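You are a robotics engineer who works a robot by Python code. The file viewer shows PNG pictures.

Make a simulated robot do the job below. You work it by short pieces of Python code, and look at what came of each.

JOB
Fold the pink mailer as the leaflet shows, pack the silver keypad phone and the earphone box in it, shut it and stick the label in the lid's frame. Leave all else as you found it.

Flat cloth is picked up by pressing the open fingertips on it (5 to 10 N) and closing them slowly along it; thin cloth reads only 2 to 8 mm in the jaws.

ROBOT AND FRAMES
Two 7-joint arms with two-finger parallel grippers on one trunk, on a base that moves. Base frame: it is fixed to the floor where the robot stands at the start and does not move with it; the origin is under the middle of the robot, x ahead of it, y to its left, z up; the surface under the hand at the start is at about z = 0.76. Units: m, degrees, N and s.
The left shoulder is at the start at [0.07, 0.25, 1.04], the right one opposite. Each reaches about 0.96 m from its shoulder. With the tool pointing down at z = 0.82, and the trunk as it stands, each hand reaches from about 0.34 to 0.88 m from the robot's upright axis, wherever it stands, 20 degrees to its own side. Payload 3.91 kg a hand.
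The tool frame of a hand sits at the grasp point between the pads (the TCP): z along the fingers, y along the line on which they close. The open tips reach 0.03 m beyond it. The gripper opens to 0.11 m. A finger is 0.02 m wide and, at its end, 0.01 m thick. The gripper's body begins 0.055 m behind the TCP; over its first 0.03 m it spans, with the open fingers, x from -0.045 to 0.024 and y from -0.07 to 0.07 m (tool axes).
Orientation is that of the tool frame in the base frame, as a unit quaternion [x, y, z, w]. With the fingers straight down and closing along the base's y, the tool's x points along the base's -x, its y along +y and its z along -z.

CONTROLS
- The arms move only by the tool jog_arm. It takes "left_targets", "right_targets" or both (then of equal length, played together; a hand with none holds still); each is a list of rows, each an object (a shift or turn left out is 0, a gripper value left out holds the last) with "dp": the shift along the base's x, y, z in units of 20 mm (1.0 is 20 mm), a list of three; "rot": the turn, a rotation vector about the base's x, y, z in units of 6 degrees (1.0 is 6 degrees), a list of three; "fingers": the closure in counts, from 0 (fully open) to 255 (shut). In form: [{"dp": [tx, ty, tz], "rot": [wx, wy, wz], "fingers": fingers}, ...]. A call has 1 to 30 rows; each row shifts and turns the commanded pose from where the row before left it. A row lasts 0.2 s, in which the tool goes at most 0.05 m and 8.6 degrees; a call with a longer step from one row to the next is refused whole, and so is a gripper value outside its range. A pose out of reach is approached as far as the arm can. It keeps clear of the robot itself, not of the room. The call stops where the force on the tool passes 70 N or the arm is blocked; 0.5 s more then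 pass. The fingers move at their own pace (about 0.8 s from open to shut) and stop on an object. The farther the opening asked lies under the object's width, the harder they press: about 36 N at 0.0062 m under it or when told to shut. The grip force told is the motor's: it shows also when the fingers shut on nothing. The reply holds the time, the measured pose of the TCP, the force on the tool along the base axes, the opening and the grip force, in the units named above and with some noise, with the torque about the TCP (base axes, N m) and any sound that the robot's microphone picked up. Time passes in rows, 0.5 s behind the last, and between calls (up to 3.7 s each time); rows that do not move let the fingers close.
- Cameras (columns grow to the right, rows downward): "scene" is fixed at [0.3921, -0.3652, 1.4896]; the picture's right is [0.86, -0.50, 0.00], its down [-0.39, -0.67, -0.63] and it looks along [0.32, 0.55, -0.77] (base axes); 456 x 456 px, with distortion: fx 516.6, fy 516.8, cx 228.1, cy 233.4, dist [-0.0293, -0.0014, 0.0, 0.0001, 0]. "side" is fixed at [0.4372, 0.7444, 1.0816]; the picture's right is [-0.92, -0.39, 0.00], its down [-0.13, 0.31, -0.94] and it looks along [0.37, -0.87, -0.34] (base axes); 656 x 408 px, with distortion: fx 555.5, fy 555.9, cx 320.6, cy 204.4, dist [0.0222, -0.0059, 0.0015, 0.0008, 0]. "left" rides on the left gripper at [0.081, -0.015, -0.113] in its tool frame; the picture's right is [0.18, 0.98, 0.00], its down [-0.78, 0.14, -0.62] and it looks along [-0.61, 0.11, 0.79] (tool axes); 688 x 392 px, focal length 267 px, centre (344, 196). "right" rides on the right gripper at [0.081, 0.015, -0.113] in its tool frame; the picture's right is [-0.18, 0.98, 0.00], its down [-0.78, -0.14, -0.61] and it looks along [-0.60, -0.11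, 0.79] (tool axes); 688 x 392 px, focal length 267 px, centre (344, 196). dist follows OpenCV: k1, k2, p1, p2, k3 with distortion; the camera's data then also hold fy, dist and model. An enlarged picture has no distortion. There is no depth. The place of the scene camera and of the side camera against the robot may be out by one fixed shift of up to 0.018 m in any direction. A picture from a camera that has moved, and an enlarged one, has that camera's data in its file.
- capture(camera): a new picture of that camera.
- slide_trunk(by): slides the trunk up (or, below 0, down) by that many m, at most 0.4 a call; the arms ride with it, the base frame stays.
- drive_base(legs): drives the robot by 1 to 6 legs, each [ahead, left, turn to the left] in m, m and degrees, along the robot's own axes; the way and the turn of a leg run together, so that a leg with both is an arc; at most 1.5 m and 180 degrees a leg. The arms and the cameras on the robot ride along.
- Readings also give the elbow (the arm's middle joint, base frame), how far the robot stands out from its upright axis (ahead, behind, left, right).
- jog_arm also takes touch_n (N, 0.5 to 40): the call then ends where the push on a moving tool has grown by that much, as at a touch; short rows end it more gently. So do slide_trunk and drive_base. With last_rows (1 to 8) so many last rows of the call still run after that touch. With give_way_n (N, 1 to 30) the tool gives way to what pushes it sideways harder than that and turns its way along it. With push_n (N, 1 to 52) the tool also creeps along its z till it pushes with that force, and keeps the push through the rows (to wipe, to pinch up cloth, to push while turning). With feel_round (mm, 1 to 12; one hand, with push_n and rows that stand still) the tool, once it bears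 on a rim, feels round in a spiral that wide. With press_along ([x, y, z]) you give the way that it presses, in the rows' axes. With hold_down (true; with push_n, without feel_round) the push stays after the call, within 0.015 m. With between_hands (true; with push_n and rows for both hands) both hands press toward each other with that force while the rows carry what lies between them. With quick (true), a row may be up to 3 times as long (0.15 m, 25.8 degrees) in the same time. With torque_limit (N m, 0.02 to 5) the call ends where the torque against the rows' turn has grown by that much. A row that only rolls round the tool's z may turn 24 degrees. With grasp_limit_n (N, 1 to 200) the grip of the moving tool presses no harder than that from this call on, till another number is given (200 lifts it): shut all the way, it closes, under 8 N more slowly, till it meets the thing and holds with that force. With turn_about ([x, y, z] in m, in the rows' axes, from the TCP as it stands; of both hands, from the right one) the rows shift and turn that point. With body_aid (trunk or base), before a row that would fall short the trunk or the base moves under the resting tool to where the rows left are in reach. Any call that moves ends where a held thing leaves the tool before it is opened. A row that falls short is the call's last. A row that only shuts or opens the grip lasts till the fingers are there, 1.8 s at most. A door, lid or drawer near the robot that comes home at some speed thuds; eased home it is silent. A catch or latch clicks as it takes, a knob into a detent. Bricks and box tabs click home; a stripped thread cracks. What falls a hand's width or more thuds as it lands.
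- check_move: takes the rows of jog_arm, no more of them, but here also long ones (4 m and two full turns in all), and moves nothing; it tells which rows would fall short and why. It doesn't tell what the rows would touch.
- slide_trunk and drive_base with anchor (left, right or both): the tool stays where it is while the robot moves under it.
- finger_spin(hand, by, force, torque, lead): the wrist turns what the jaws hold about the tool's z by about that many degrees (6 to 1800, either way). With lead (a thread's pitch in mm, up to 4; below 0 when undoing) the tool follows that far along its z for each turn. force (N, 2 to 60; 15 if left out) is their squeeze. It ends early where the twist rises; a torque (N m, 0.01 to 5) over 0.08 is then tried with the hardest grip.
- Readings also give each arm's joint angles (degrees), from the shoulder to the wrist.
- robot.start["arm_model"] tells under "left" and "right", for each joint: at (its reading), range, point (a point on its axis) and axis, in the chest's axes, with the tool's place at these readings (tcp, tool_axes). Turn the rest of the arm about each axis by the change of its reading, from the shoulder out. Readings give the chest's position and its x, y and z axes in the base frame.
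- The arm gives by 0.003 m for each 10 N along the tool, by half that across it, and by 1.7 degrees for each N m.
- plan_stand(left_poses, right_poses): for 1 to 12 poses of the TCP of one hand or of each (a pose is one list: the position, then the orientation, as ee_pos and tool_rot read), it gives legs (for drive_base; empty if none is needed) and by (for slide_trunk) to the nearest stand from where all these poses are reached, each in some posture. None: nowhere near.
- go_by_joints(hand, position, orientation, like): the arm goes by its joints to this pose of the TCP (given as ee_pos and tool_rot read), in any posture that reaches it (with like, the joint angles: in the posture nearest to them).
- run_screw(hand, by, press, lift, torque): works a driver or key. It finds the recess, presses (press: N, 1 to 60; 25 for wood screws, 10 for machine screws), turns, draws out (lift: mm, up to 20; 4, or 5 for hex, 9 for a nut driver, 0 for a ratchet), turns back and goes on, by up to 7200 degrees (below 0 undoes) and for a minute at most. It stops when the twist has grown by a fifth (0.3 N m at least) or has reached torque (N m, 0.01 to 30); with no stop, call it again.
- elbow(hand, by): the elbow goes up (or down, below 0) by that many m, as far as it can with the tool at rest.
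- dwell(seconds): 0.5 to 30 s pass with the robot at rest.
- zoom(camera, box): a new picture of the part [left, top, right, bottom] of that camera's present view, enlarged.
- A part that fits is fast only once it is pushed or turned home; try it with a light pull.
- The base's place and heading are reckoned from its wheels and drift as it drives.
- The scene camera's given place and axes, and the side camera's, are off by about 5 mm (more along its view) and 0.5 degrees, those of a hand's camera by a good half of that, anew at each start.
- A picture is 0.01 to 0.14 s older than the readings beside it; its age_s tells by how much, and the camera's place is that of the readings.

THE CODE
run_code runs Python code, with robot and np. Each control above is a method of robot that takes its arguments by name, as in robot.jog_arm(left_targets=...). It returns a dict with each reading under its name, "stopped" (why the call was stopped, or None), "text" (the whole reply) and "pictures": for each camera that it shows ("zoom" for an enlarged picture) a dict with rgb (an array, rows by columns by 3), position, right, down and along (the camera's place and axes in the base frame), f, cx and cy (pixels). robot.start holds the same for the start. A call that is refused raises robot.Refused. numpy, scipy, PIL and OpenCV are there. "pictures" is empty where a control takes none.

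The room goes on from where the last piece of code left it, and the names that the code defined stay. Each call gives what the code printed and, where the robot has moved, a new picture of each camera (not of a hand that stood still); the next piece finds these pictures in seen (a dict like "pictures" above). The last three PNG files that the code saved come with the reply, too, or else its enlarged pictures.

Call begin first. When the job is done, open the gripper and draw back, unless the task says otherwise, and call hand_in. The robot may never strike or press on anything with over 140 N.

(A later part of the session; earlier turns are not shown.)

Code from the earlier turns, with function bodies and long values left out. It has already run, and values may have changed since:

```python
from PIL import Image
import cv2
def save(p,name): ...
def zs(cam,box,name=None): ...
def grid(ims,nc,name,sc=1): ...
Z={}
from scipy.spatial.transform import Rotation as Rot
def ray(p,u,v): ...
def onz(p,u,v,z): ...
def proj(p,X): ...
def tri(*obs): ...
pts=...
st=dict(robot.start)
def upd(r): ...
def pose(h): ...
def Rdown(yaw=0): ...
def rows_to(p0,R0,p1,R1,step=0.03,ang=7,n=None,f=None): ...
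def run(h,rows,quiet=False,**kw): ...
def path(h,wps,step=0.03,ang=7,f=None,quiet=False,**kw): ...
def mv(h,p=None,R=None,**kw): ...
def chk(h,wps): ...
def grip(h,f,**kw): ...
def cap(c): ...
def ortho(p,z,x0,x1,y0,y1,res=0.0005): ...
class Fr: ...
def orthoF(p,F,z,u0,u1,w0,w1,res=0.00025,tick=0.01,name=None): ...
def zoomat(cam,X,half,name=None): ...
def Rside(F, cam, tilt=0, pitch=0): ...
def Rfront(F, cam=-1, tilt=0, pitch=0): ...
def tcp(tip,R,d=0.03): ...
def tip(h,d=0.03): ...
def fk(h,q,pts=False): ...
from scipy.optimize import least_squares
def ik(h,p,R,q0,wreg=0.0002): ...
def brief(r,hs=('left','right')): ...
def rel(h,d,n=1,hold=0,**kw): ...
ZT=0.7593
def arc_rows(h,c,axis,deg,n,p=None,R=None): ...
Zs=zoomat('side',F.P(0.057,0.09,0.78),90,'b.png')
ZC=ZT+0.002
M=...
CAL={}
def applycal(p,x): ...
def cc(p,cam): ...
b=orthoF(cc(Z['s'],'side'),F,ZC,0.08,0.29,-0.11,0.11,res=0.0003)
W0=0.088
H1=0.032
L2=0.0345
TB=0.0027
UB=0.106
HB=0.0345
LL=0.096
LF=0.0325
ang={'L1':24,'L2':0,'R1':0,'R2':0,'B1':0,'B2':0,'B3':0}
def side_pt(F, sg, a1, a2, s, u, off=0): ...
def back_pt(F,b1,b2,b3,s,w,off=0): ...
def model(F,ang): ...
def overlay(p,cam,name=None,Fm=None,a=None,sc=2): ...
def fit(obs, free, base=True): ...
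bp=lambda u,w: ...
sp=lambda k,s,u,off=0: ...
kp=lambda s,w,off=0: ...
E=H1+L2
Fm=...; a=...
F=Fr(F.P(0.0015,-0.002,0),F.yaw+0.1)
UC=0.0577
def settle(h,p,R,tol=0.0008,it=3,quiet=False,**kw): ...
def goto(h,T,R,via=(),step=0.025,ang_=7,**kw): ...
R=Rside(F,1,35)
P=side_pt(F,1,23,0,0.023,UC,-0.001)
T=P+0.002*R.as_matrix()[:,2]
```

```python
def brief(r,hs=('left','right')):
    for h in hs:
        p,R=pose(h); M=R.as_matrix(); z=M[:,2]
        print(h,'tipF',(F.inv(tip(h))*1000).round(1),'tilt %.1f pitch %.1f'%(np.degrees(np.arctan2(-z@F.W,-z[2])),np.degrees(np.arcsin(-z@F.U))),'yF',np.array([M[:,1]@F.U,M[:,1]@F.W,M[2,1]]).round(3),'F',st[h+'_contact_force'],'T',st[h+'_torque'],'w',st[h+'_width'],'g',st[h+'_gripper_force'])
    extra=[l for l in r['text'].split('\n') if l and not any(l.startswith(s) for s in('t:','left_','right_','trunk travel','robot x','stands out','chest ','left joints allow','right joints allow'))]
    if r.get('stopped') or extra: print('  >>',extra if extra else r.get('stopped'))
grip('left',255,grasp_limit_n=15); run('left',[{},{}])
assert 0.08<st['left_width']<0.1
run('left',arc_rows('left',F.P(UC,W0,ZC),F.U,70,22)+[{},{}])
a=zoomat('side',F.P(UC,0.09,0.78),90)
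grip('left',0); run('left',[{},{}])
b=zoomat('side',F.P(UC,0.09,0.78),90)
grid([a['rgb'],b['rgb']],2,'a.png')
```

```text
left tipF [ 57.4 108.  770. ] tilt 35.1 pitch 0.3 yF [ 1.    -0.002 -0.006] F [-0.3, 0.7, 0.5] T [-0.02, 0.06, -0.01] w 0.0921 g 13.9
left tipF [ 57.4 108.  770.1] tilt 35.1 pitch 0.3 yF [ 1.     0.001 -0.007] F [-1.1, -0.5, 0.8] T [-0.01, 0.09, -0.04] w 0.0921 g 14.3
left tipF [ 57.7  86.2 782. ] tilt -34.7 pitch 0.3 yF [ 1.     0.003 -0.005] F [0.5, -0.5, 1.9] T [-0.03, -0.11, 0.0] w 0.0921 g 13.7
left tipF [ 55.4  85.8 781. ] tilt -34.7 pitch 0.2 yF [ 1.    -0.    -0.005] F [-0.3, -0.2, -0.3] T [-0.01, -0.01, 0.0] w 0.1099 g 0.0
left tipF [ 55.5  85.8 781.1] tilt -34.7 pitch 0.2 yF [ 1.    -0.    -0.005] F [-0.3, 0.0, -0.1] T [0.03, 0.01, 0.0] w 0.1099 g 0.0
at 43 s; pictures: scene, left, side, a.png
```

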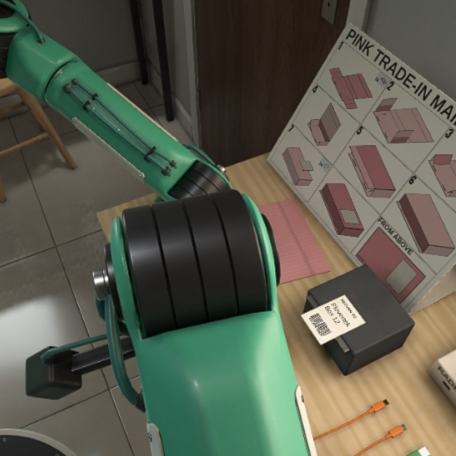

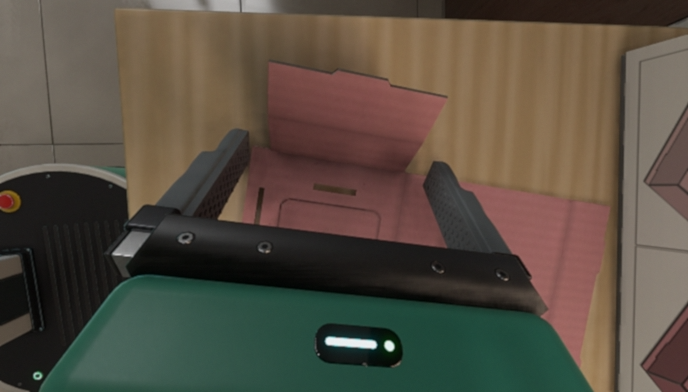

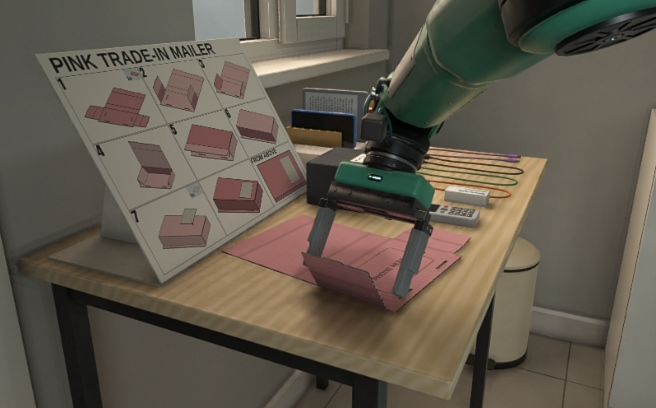

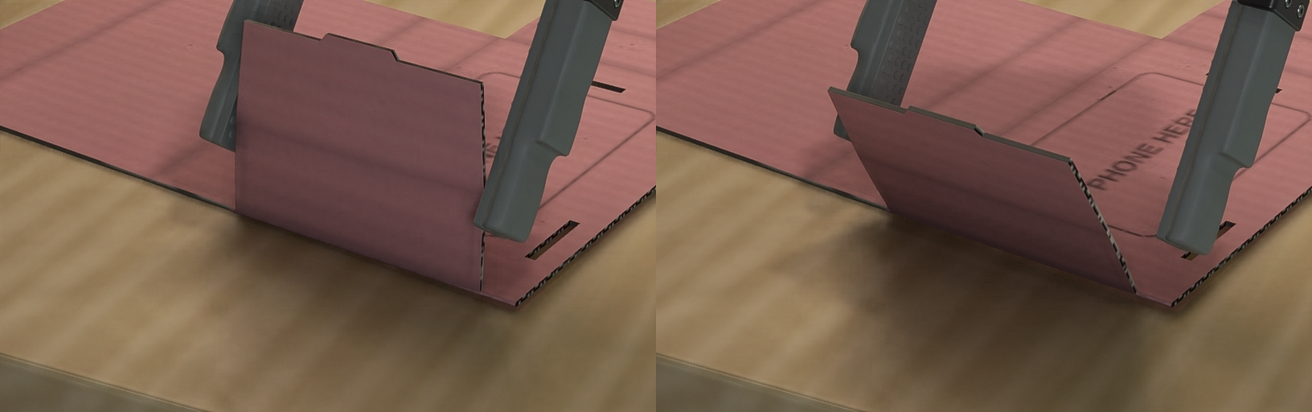

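```python
Fm,a_=fit([(b,'side',sp('L',E,.1008),834-656,87),(b,'side',sp('L',E,.0148),1072-656,158),(b,'side',bp(0,W0),1171-656,302),(b,'side',bp(.104,.088),891-656,209)],['L1'])
goto('left',F.P(UC,0.06,0.86),Rside(F,1,-20),it=0)
goto('left',F.P(UC-0.03,0.22,0.93),Rside(F,1,10),it=0)
for t in (0,35,55,-52):
    R=Rside(F,-1,-t)
    print(t,ik('right',tcp(F.P(UC,-0.108,0.77),R),R,np.array([75,25,-80,80,90,-100,0.])))
R=Rside(F,-1,0); print(ik('right',tcp(F.P(0.0,-0.25,0.98),R),R,np.array([68,47,-54,126,90,-110,0.])))
print(st['left_joint angles'])
```

```text
fit du,dw,dyaw [ 1.177  -3.8268  0.0227] {'L1': np.float64(59.1)} res 2.0
left tipF [ 58.1  60.9 860.8] tilt -19.9 pitch 0.2 yF [ 1.    -0.001 -0.004] F [0.6, 0.4, -0.3] T [0.01, 0.01, 0.0] w 0.1099 g 0.0
left tipF [ 30.5 220.6 929.3] tilt 9.7 pitch -0.4 yF [1.    0.002 0.006] F [0.3, 0.0, -0.6] T [0.0, 0.01, -0.02] w 0.1099 g 0.0
0 (array([ 67.2099,  11.4714, -90.7169,  77.8412,  69.0721, -80.3808,  -8.6066]), np.float64(5.4983268262935234e-05))
35 (array([ 53.6028,  27.1254, -78.3595,  89.8951,  69.6006, -50.6479, -20.4754]), np.float64(0.00016848425821569651))
55 (array([ 41.1378,  30.1055, -67.2763,  88.6103,  84.2669, -36.5755, -44.1257]), np.float64(0.0002981050815116242))
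-52 (array([  61.8435,  -23.    ,  -91.897 ,   24.5023,   47.3895, -115.    ,  -27.4408]), np.float64(0.0566534335574294))
(array([  67.5721,   31.2974,  -65.4362,  114.1647,   76.9625, -108.601 ,   -0.3006]), np.float64(3.8585442797980287e-05))
[78.0, 54.1, -81.8, 86.5, 92.1, -84.5, -71.6]
at 47 s; pictures: scene, left, side
```

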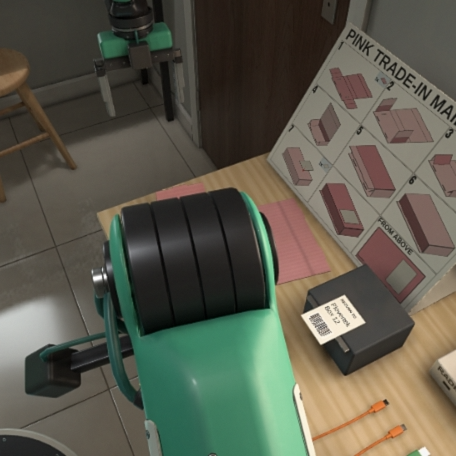

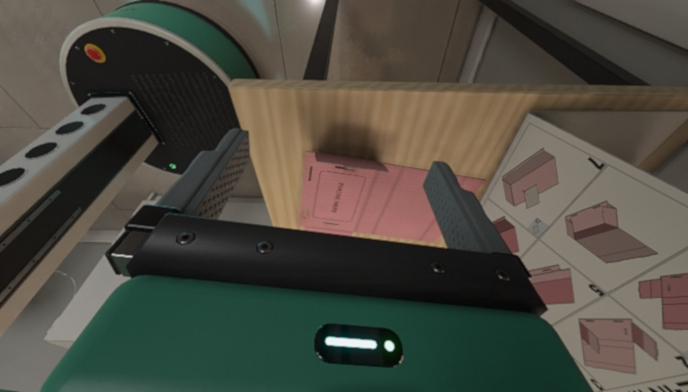

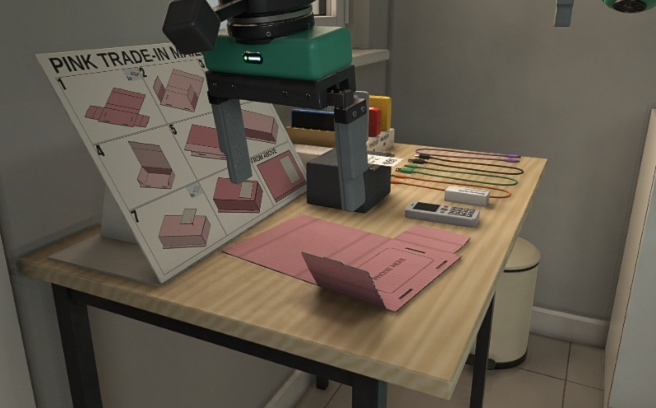

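```python
F=Fr(F.P(0.0006,-0.003,0),F.yaw); ang['L1']=59
mv('right',[0.45,-0.30,0.93]); print(st['right_elbow'],st['right_joint angles'])
R=Rside(F,-1,0)
goto('left',F.P(0.03,0.1,0.93),Rfront(F),it=0,step=0.03,ang_=8)
goto('left',F.P(UC,-0.108,0.83),R,via=[(F.P(UC,-0.05,0.92),R)],it=0,ang_=8)
goto('left',F.P(UC,-0.108,0.78),R)
print(st['left_joint angles'],st['left_elbow'])
V=zoomat('left',F.P(UC,-0.108,ZC),160)
orthoF(V,F,ZC,-0.02,0.13,-0.17,-0.05,res=0.0002,name='a.png');
```

```text
right tipF [  -7.3 -450.7  899. ] tilt 0.0 pitch 0.0 yF [-0.227  0.974  0.   ] F [-0.1, -0.2, -0.4] T [-0.02, 0.04, 0.0] w 0.1099 g 0.0
[0.2345, -0.6032, 1.1273] [61.5, 65.4, -72.5, 125.6, -104.5, 89.6, -121.5]
left tipF [ 29.1 100.3 930. ] tilt -0.1 pitch 0.0 yF [-0.002  1.     0.002] F [0.4, -0.5, 0.1] T [0.01, 0.03, 0.02] w 0.1099 g 0.1
left tipF [  56.  -106.4  829.8] tilt -0.4 pitch -0.3 yF [-1.    -0.002 -0.005] F [-0.9, -0.6, -0.6] T [0.01, 0.01, 0.0] w 0.1099 g 0.1
left tipF [  59.6 -109.3  780.5] tilt 0.2 pitch -0.0 yF [-1.    -0.003 -0.   ] F [0.9, 0.0, 0.8] T [0.01, -0.03, -0.03] w 0.1099 g 0.1
[67.5, 17.2, -89.0, 83.5, 68.9, -81.8, 144.6] [0.4274, 0.3474, 1.0612]
at 59 s; pictures: scene, right, left, side, a.png
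```

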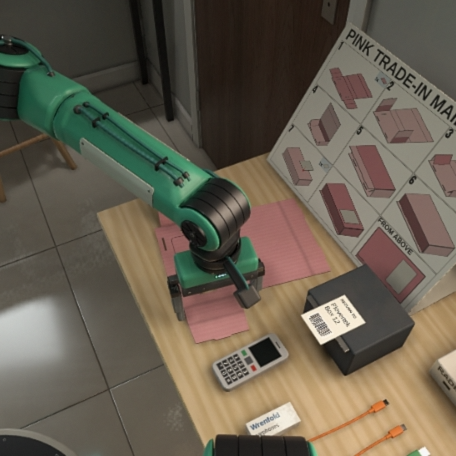

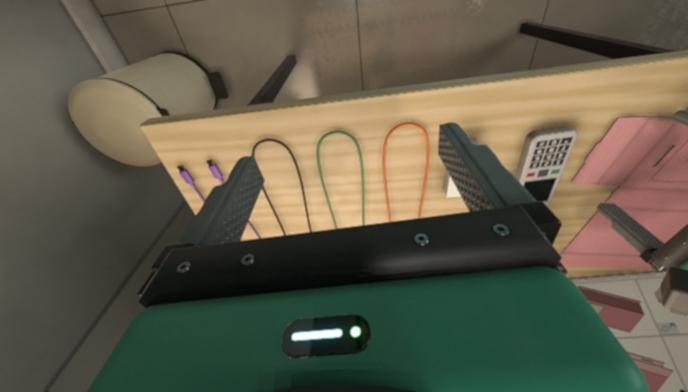

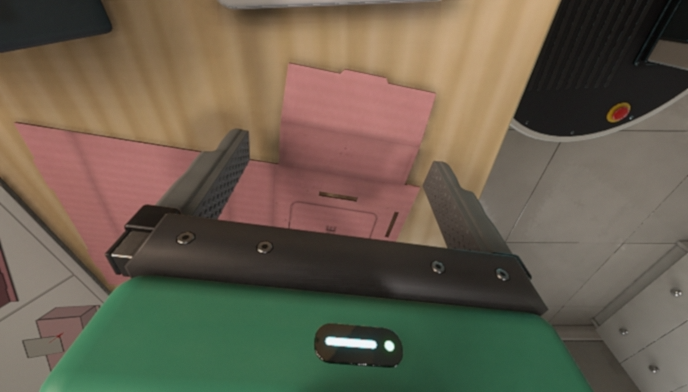

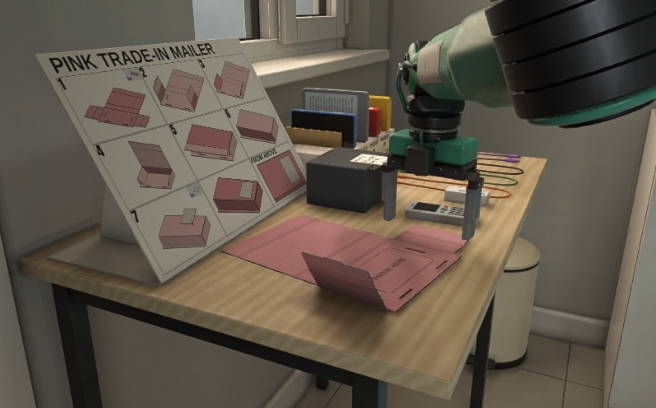

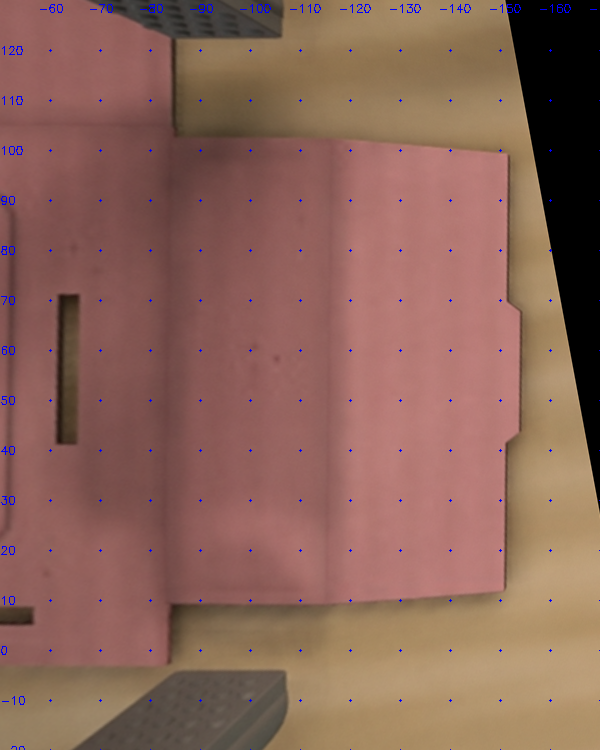

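```python
F=Fr(F.P(-0.002,0.002,0),F.yaw-0.2)
R=Rside(F,-1,0)
goto('left',F.P(UC,-0.107,0.765),R)
r=rel('left',[0,0,-0.010],n=12,touch_n=2.5)
run('left',[{},{}])
grip('left',255,grasp_limit_n=15); run('left',[{},{}])
zoomat('left',F.P(UC,-0.108,ZC),200,'a.png');
```

```text
left tipF [  57.5 -106.5  765. ] tilt 0.1 pitch -0.2 yF [-1.     0.006 -0.003] F [-0.1, 0.4, 0.4] T [-0.01, 0.02, 0.0] w 0.1099 g 0.0
left tipF [  57.2 -108.   759. ] tilt 0.0 pitch 0.0 yF [-1.     0.006  0.   ] F [0.7, 0.7, -0.2] T [0.02, -0.01, 0.01] w 0.1099 g 0.0
  >> ["stopped in row 11 (left hand): the force on the tool changed by as much as was asked; the commanded pose now lies on the row's line, as far along as the tool got"]
left tipF [  57.1 -107.9  759. ] tilt 0.0 pitch 0.0 yF [-1.     0.006  0.   ] F [-0.8, -1.1, 0.6] T [-0.01, 0.01, 0.03] w 0.1099 g 0.0
left tipF [  57.4 -107.8  759. ] tilt -0.1 pitch 0.1 yF [-1.     0.004  0.002] F [-0.4, 0.3, 2.3] T [-0.01, -0.03, 0.01] w 0.0917 g 13.7
left tipF [  57.5 -107.8  759. ] tilt -0.1 pitch 0.1 yF [-1.     0.004  0.002] F [-1.2, 0.3, 0.8] T [0.07, -0.04, 0.0] w 0.0917 g 13.6
at 65 s; pictures: scene, left, side, a.png
```

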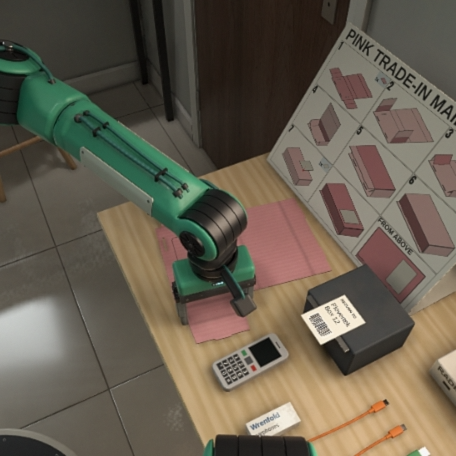

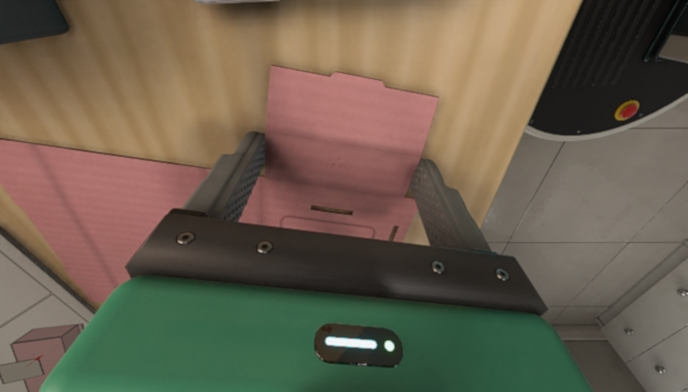

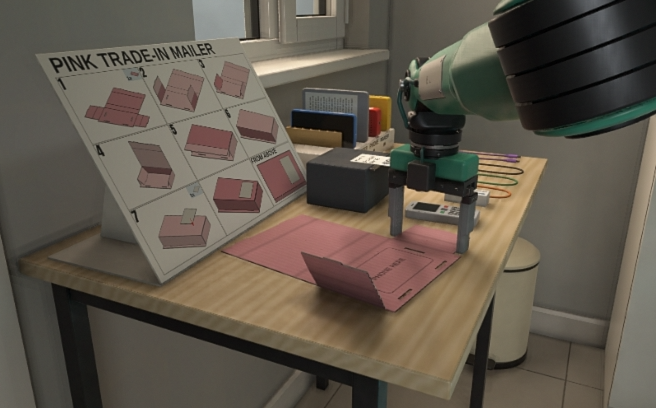

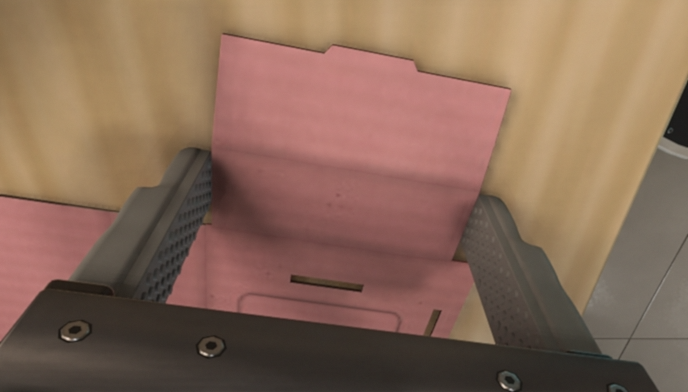

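```python
for d in (25,25):
    run('left',arc_rows('left',F.P(UC,-W0,ZC),-F.U,d,8)+[{}]); print(st['left_joint angles'],st['left_elbow'])
zoomat('scene',F.P(UC,-0.1,0.78),70,'a.png');
```

```text
left tipF [  58.  -106.3  769.4] tilt 24.8 pitch 0.3 yF [-1.    0.01  0.  ] F [-0.4, 1.5, 0.5] T [0.03, -0.02, 0.0] w 0.0917 g 14.0
[58.7, 26.0, -78.9, 83.4, 82.0, -67.3, 127.5] [0.39, 0.4099, 1.0197]
left tipF [ 57.5 -99.5 775.5] tilt 49.9 pitch -0.2 yF [-1.    -0.002 -0.002] F [0.4, -0.2, 0.0] T [0.04, -0.03, 0.0] w 0.0917 g 13.7
[48.4, 29.1, -66.5, 77.2, 103.7, -62.6, 103.8] [0.3446, 0.4279, 0.9787]
at 69 s; pictures: scene, left, side, a.png
```

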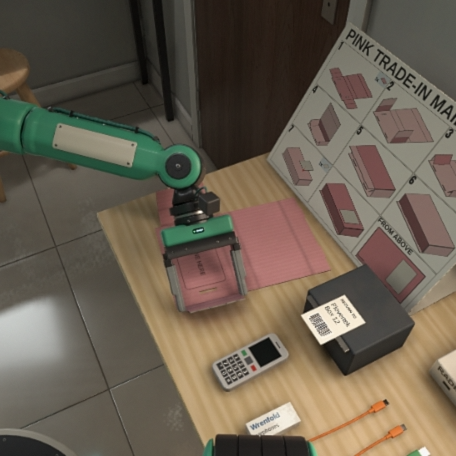

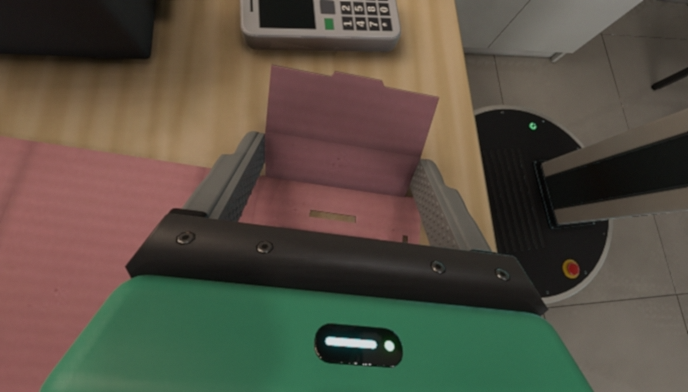

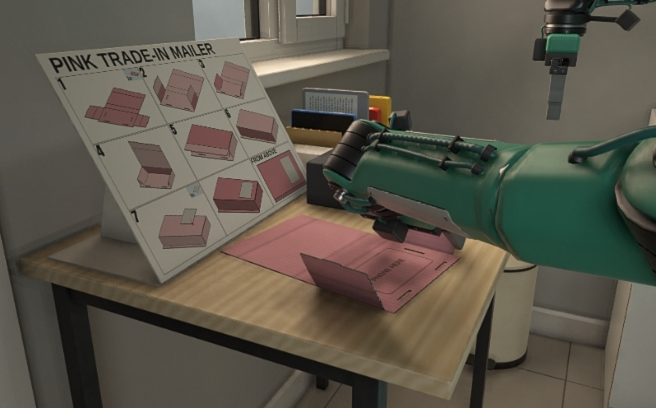

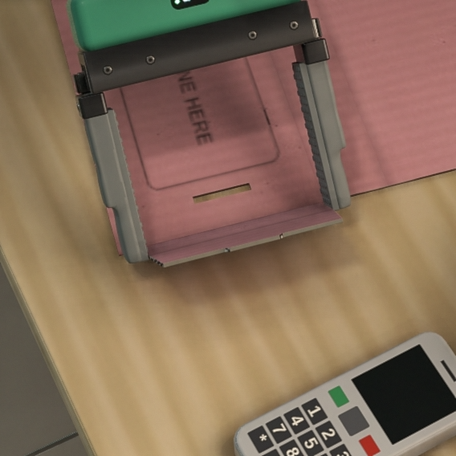

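```python
grip('left',0,quiet=True)
R=Rside(F,-1,-25); P=side_pt(F,-1,21.5,0,0.022,UC,-0.001); T=P+0.003*R.as_matrix()[:,2]
goto('left',T+[0,0,0.012],R,via=[(T+[0,0,0.02],Rside(F,-1,30))])
goto('left',T+[0,0,0.0005],R)
zoomat('left',P,200,'a.png')
grip('left',255,grasp_limit_n=15); run('left',[{},{}])
assert 0.08<st['left_width']<0.1
run('left',arc_rows('left',F.P(UC,-W0,ZC),-F.U,70,22)+[{},{}])
a=zoomat('scene',F.P(UC,-0.09,0.78),70)
grip('left',0); run('left',[{},{}])
b=zoomat('scene',F.P(UC,-0.09,0.78),70)
grid([a['rgb'],b['rgb']],2,'b.png')
```

```text
left tipF [  58.9 -107.2  780.3] tilt -25.0 pitch 0.1 yF [-1.     0.001  0.002] F [0.3, -0.5, -0.4] T [-0.02, -0.02, 0.02] w 0.1099 g 0.1
left tipF [  56.2 -106.7  766.9] tilt -25.2 pitch 0.1 yF [-1.    -0.002  0.002] F [-0.2, -0.2, 0.2] T [0.02, 0.01, 0.01] w 0.1099 g 0.0
left tipF [  56.5 -107.1  766.8] tilt -25.3 pitch 0.2 yF [-1.    -0.002  0.002] F [0.8, 1.2, 0.9] T [-0.01, -0.01, 0.01] w 0.0918 g 14.0
left tipF [  56.5 -107.1  766.8] tilt -25.3 pitch 0.1 yF [-1.    -0.     0.003] F [-0.3, 0.0, 0.3] T [0.01, 0.02, 0.03] w 0.0917 g 13.8
left tipF [ 56.2 -88.1 781.7] tilt 45.0 pitch 0.1 yF [-1.    -0.001  0.002] F [0.0, 0.1, 3.3] T [-0.08, 0.0, 0.0] w 0.0917 g 13.1
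left tipF [ 56.6 -87.7 781.8] tilt 45.1 pitch 0.1 yF [-1.    -0.003  0.006] F [-0.8, 0.0, 0.3] T [-0.03, 0.02, -0.03] w 0.1099 g 0.0
left tipF [ 56.5 -87.8 781.8] tilt 45.1 pitch 0.1 yF [-1.    -0.003  0.006] F [0.3, -0.2, 0.1] T [0.02, 0.0, 0.0] w 0.1099 g 0.0
at 86 s; pictures: scene, left, side, a.png, b.png
```

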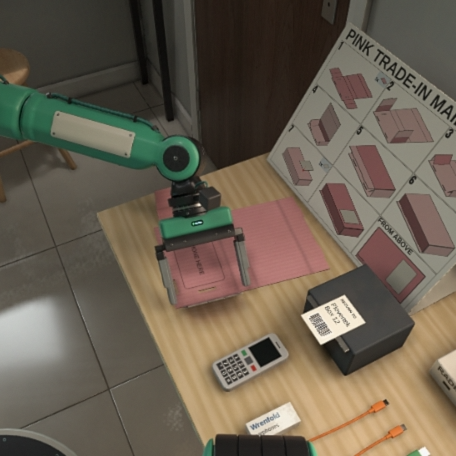

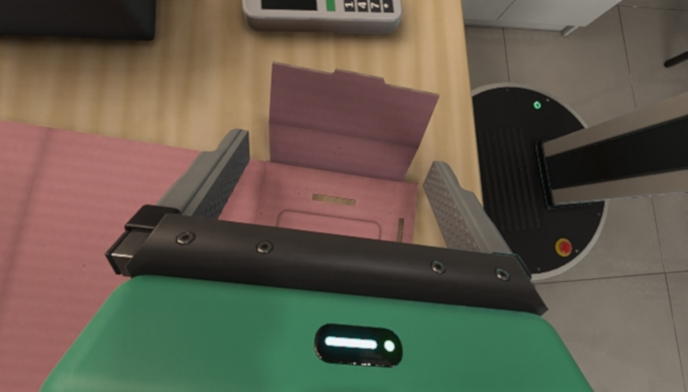

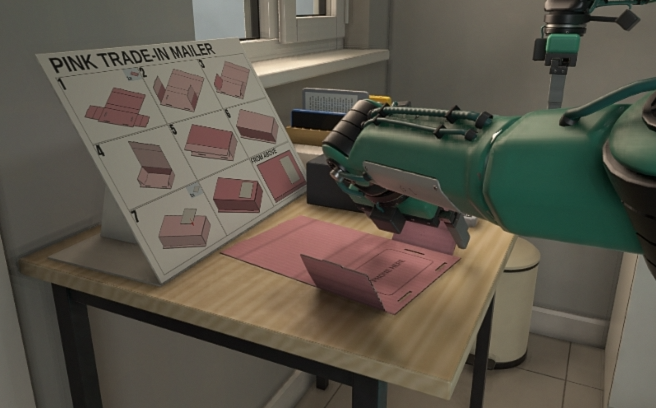

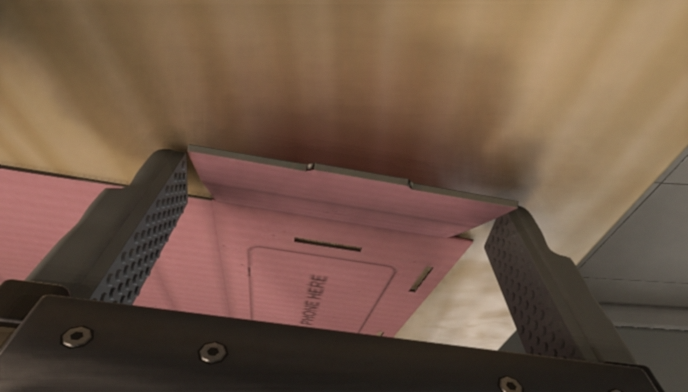

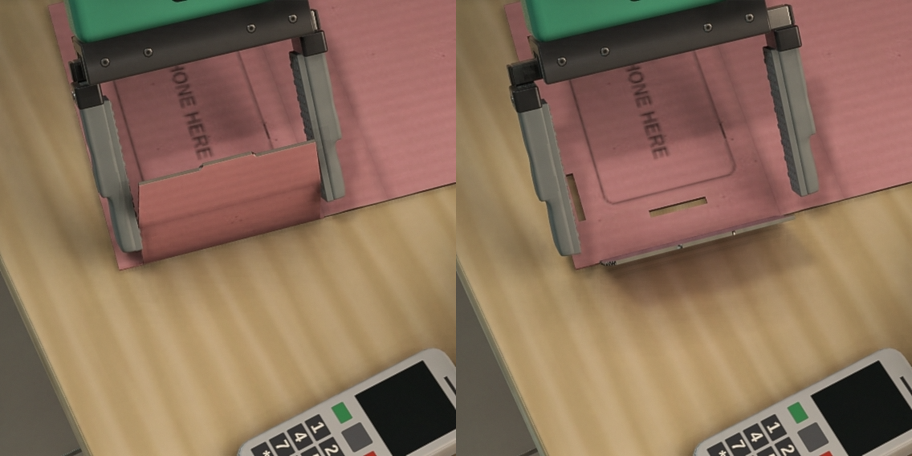

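```python
ang['R1']=57
goto('left',F.P(UC,-0.05,0.87),Rside(F,-1,20),it=0)
goto('left',F.P(0.03,0.1,0.92),Rfront(F),it=0,step=0.03,ang_=8)
goto('left',F.P(UC,0.15,0.87),Rside(F,1,15),it=0,step=0.03,ang_=8)
Zs=zoomat('side',F.P(UC,0.03,0.78),110); Zc=zoomat('scene',F.P(UC,0.0,0.78),85)
overlay(Zs,'side','a.png'); overlay(Zc,'scene','b.png');
```

```text
left tipF [ 55.5 -48.8 867.8] tilt 20.0 pitch -0.3 yF [-1.     0.001 -0.007] F [-0.8, -0.1, -0.1] T [-0.02, 0.0, 0.01] w 0.1099 g 0.0
left tipF [ 30.2 100.2 922.3] tilt -0.1 pitch 0.0 yF [0.002 1.    0.002] F [-0.2, 0.0, -0.9] T [0.0, 0.02, 0.02] w 0.1099 g 0.0
left tipF [ 58.8 148.5 869.9] tilt 15.0 pitch 0.2 yF [ 1.    -0.003 -0.002] F [-0.6, -0.1, -0.6] T [-0.01, -0.04, 0.01] w 0.1099 g 0.0
at 93 s; pictures: scene, left, side, a.png, b.png
```

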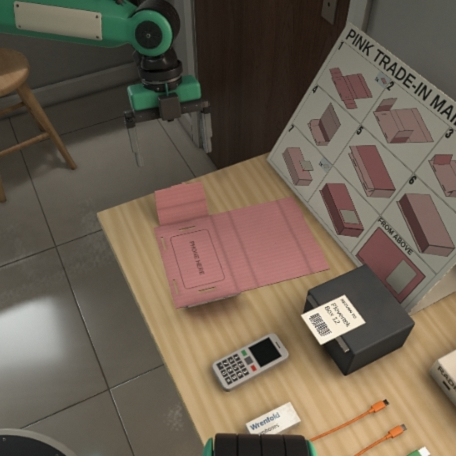

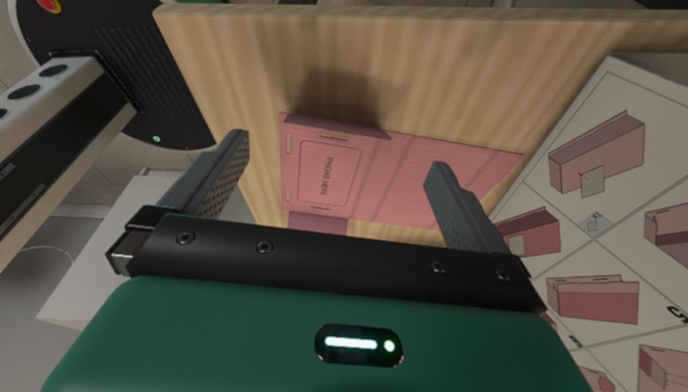

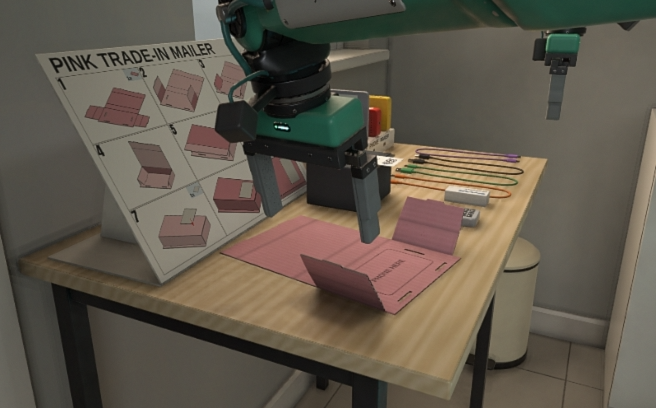

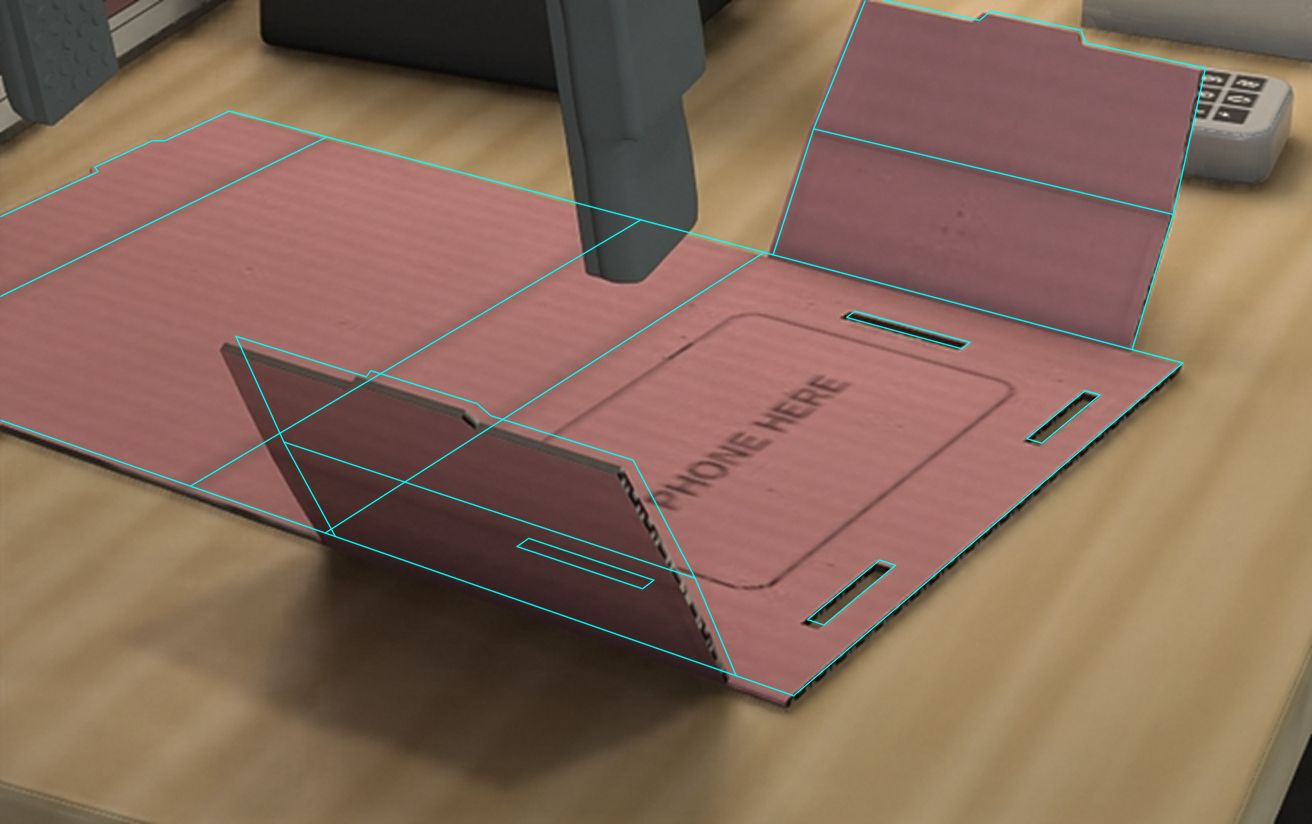

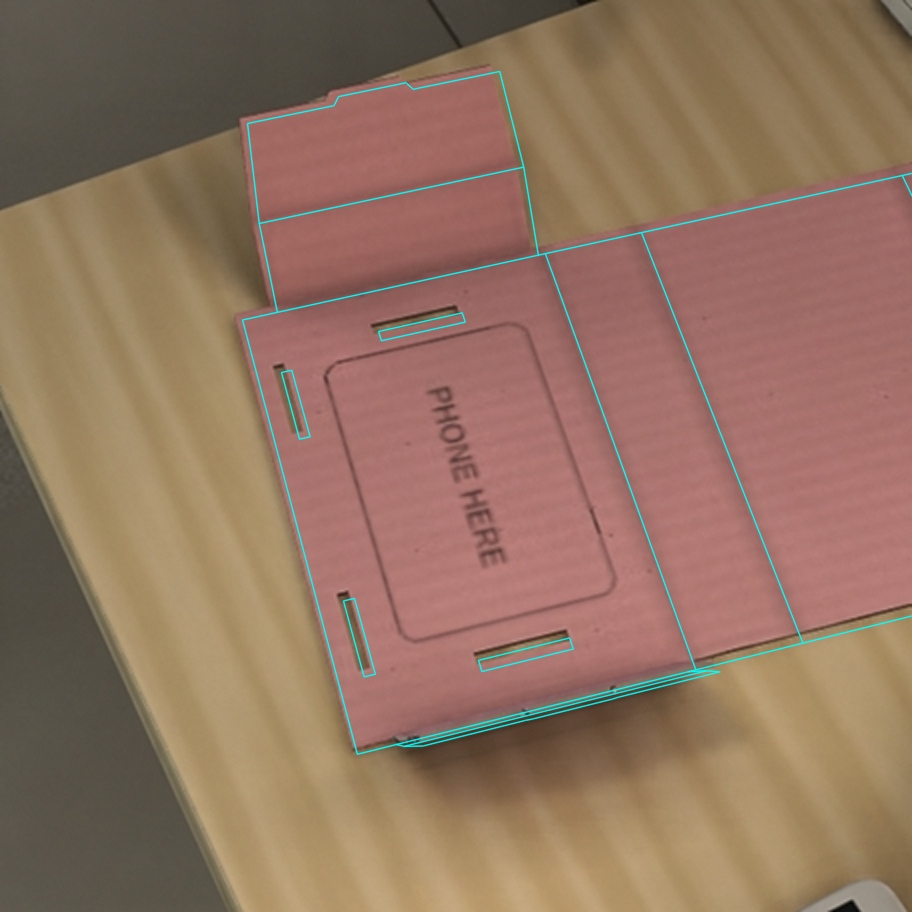

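```python
F=Fr(F.P(-0.0005,0.002,0),F.yaw); ang['L1']=58
R=Rside(F,1,42); T=side_pt(F,1,58,0,H1+0.009,UC,-0.001)
goto('left',T-0.03*R.as_matrix()[:,2],R,it=0)
goto('left',T,R)
grip('left',255,grasp_limit_n=25); run('left',[{},{}])
a=zoomat('side',F.P(UC,0.1,0.79),80); zoomat('left',T,200,'b.png')
assert 0.08<st['left_width']<0.1
C2=side_pt(F,1,57,0,H1,UC)
run('left',arc_rows('left',C2,F.U,45,15)+[{},{}])
b=zoomat('side',F.P(UC,0.1,0.79),80)
grid([a['rgb'],b['rgb']],2,'a.png')
```

```text
left tipF [ 58.3 130.3 816.6] tilt 42.3 pitch -0.4 yF [1.    0.008 0.003] F [0.1, 0.2, 0.4] T [0.01, 0.0, -0.01] w 0.1099 g 0.0
left tipF [ 56.9 110.8 795.8] tilt 42.1 pitch 0.2 yF [ 1.     0.001 -0.005] F [-0.3, -0.1, 0.1] T [0.0, -0.02, -0.02] w 0.1099 g 0.1
left tipF [ 57.  110.9 796.2] tilt 41.9 pitch 0.1 yF [ 1.     0.001 -0.002] F [-1.0, 0.4, 0.8] T [0.0, 0.07, -0.02] w 0.0887 g 20.8
left tipF [ 57.1 110.9 796.3] tilt 41.9 pitch 0.1 yF [ 1.     0.001 -0.002] F [0.7, 0.8, 1.1] T [-0.01, 0.06, -0.06] w 0.0887 g 20.8
left tipF [ 56.4 104.9 799.1] tilt -3.0 pitch 0.3 yF [ 1.     0.002 -0.005] F [0.8, -0.2, 2.4] T [-0.02, 0.15, 0.0] w 0.0887 g 20.6
at 101 s; pictures: scene, left, side, b.png, a.png
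```

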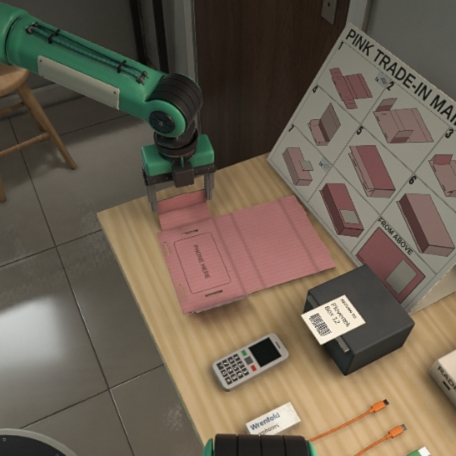

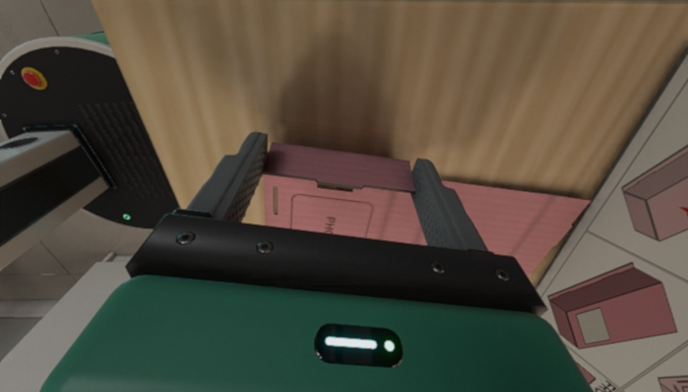

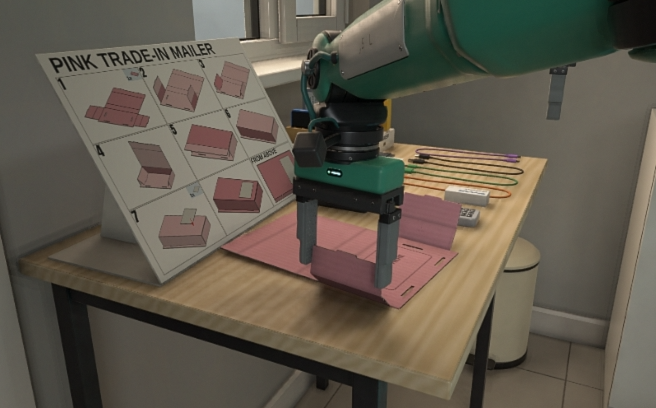

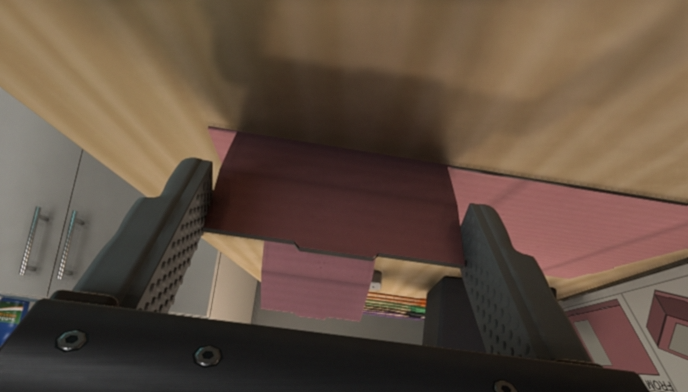

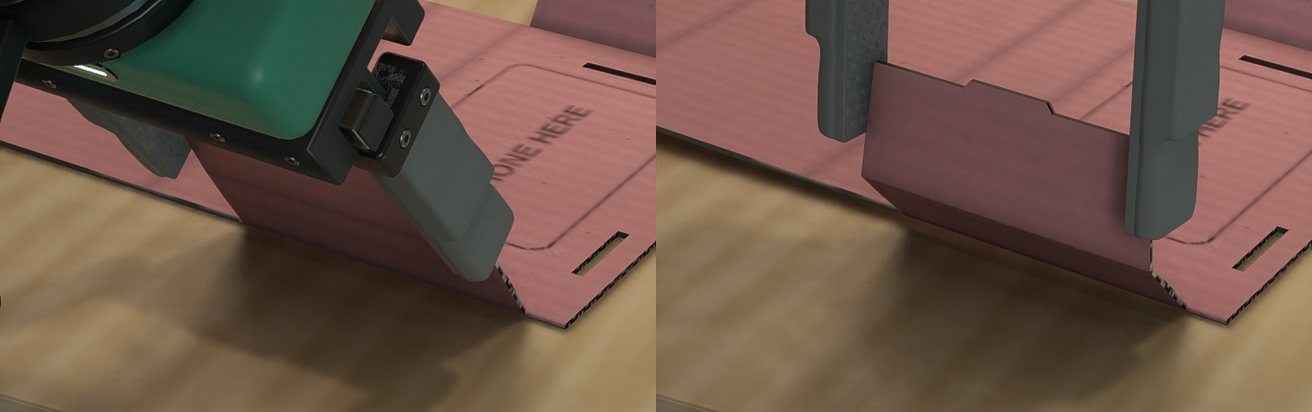

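```python
b=zoomat('side',F.P(UC,0.1,0.79),80)
o=-0.002
ang['L2']=50
Fm,a_=fit([(b,'side',sp('L',E,.1008,o),875-656,62),(b,'side',sp('L',H1,.1035,o),862-656,176),(b,'side',sp('L',H1,.012,o),1150-656,273),(b,'side',bp(0,W0),1227-656,320),(b,'side',bp(.104,.088),900-656,209),(b,'side',bp(.008,.033),1288-656,230)],['L1','L2'])
overlay(b,'side','a.png',Fm,a_)
Zc=zoomat('scene',F.P(0.1,0.0,0.78),95); overlay(Zc,'scene','b.png',Fm,a_);
```

```text
fit du,dw,dyaw [  5.8816 -13.5277   1.9239] {'L1': np.float64(46.3), 'L2': np.float64(50.0)} res 6.8
at 101 s; pictures: a.png, b.png
```

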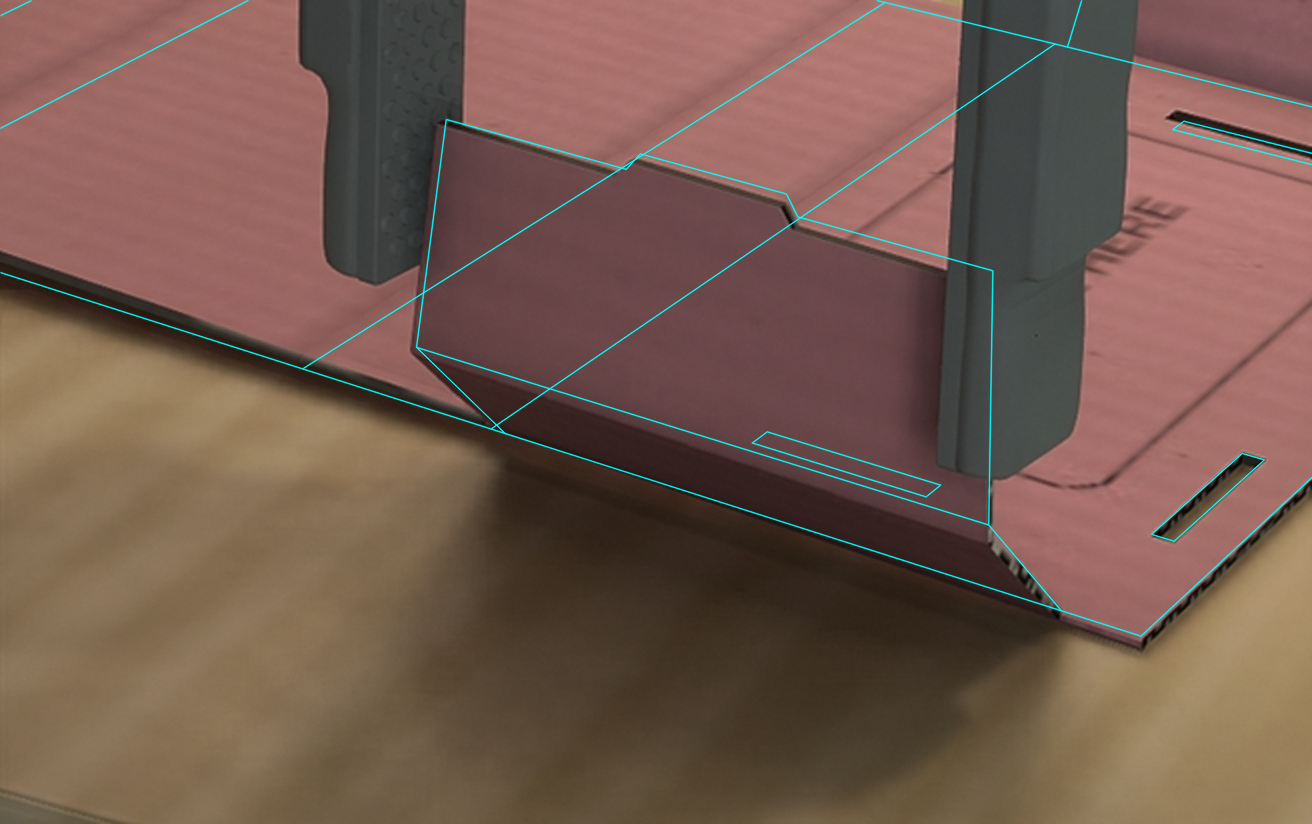

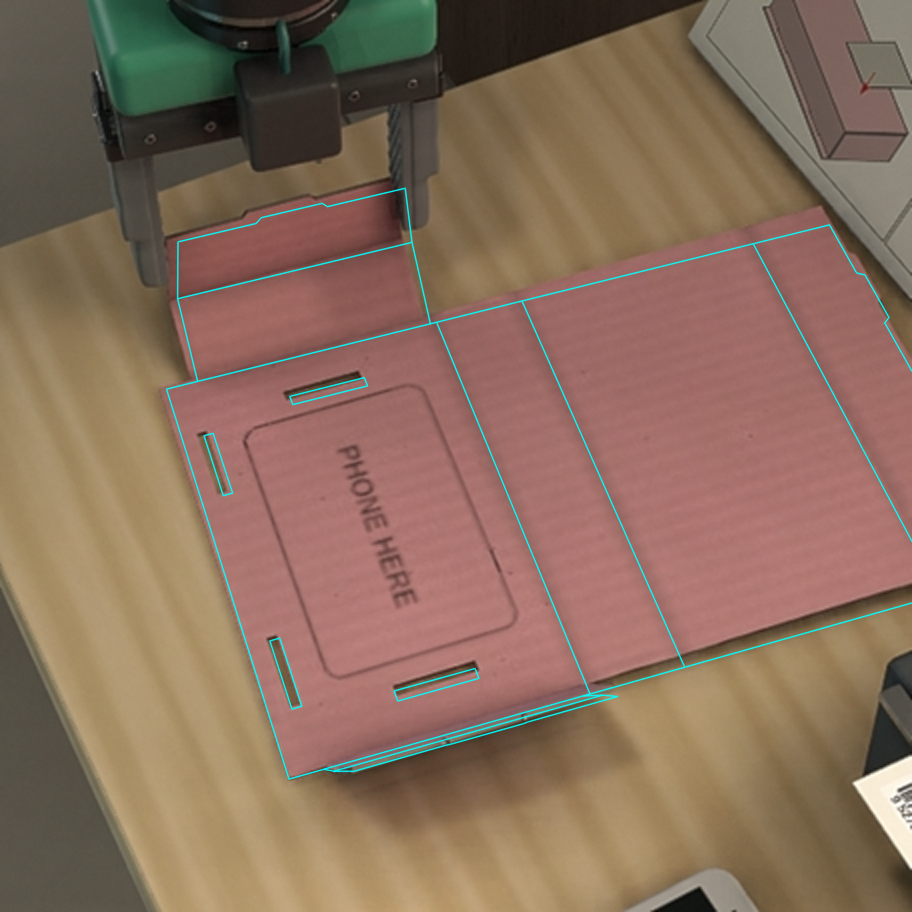

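```python
C2=F.P(UC,0.101,ZC+0.024)
run('left',arc_rows('left',C2,F.U,22,8)+[{},{}])
a=zoomat('side',F.P(UC,0.09,0.79),80)
run('left',arc_rows('left',C2,F.U,23,8)+[{},{}])
b=zoomat('side',F.P(UC,0.09,0.79),80)
grid([a['rgb'],b['rgb']],2,'a.png')
zoomat('left',C2,160,'b.png');
```

```text
left tipF [ 57.3  98.3 798.4] tilt -24.9 pitch 0.2 yF [ 1.    -0.001 -0.004] F [1.2, -0.3, 1.4] T [-0.01, 0.08, 0.03] w 0.0887 g 20.3
left tipF [ 55.9  92.5 796.4] tilt -47.8 pitch -0.1 yF [ 1.    -0.003 -0.   ] F [0.2, -0.5, 2.7] T [0.07, 0.08, -0.03] w 0.0887 g 21.0
at 105 s; pictures: scene, left, side, a.png, b.png
```

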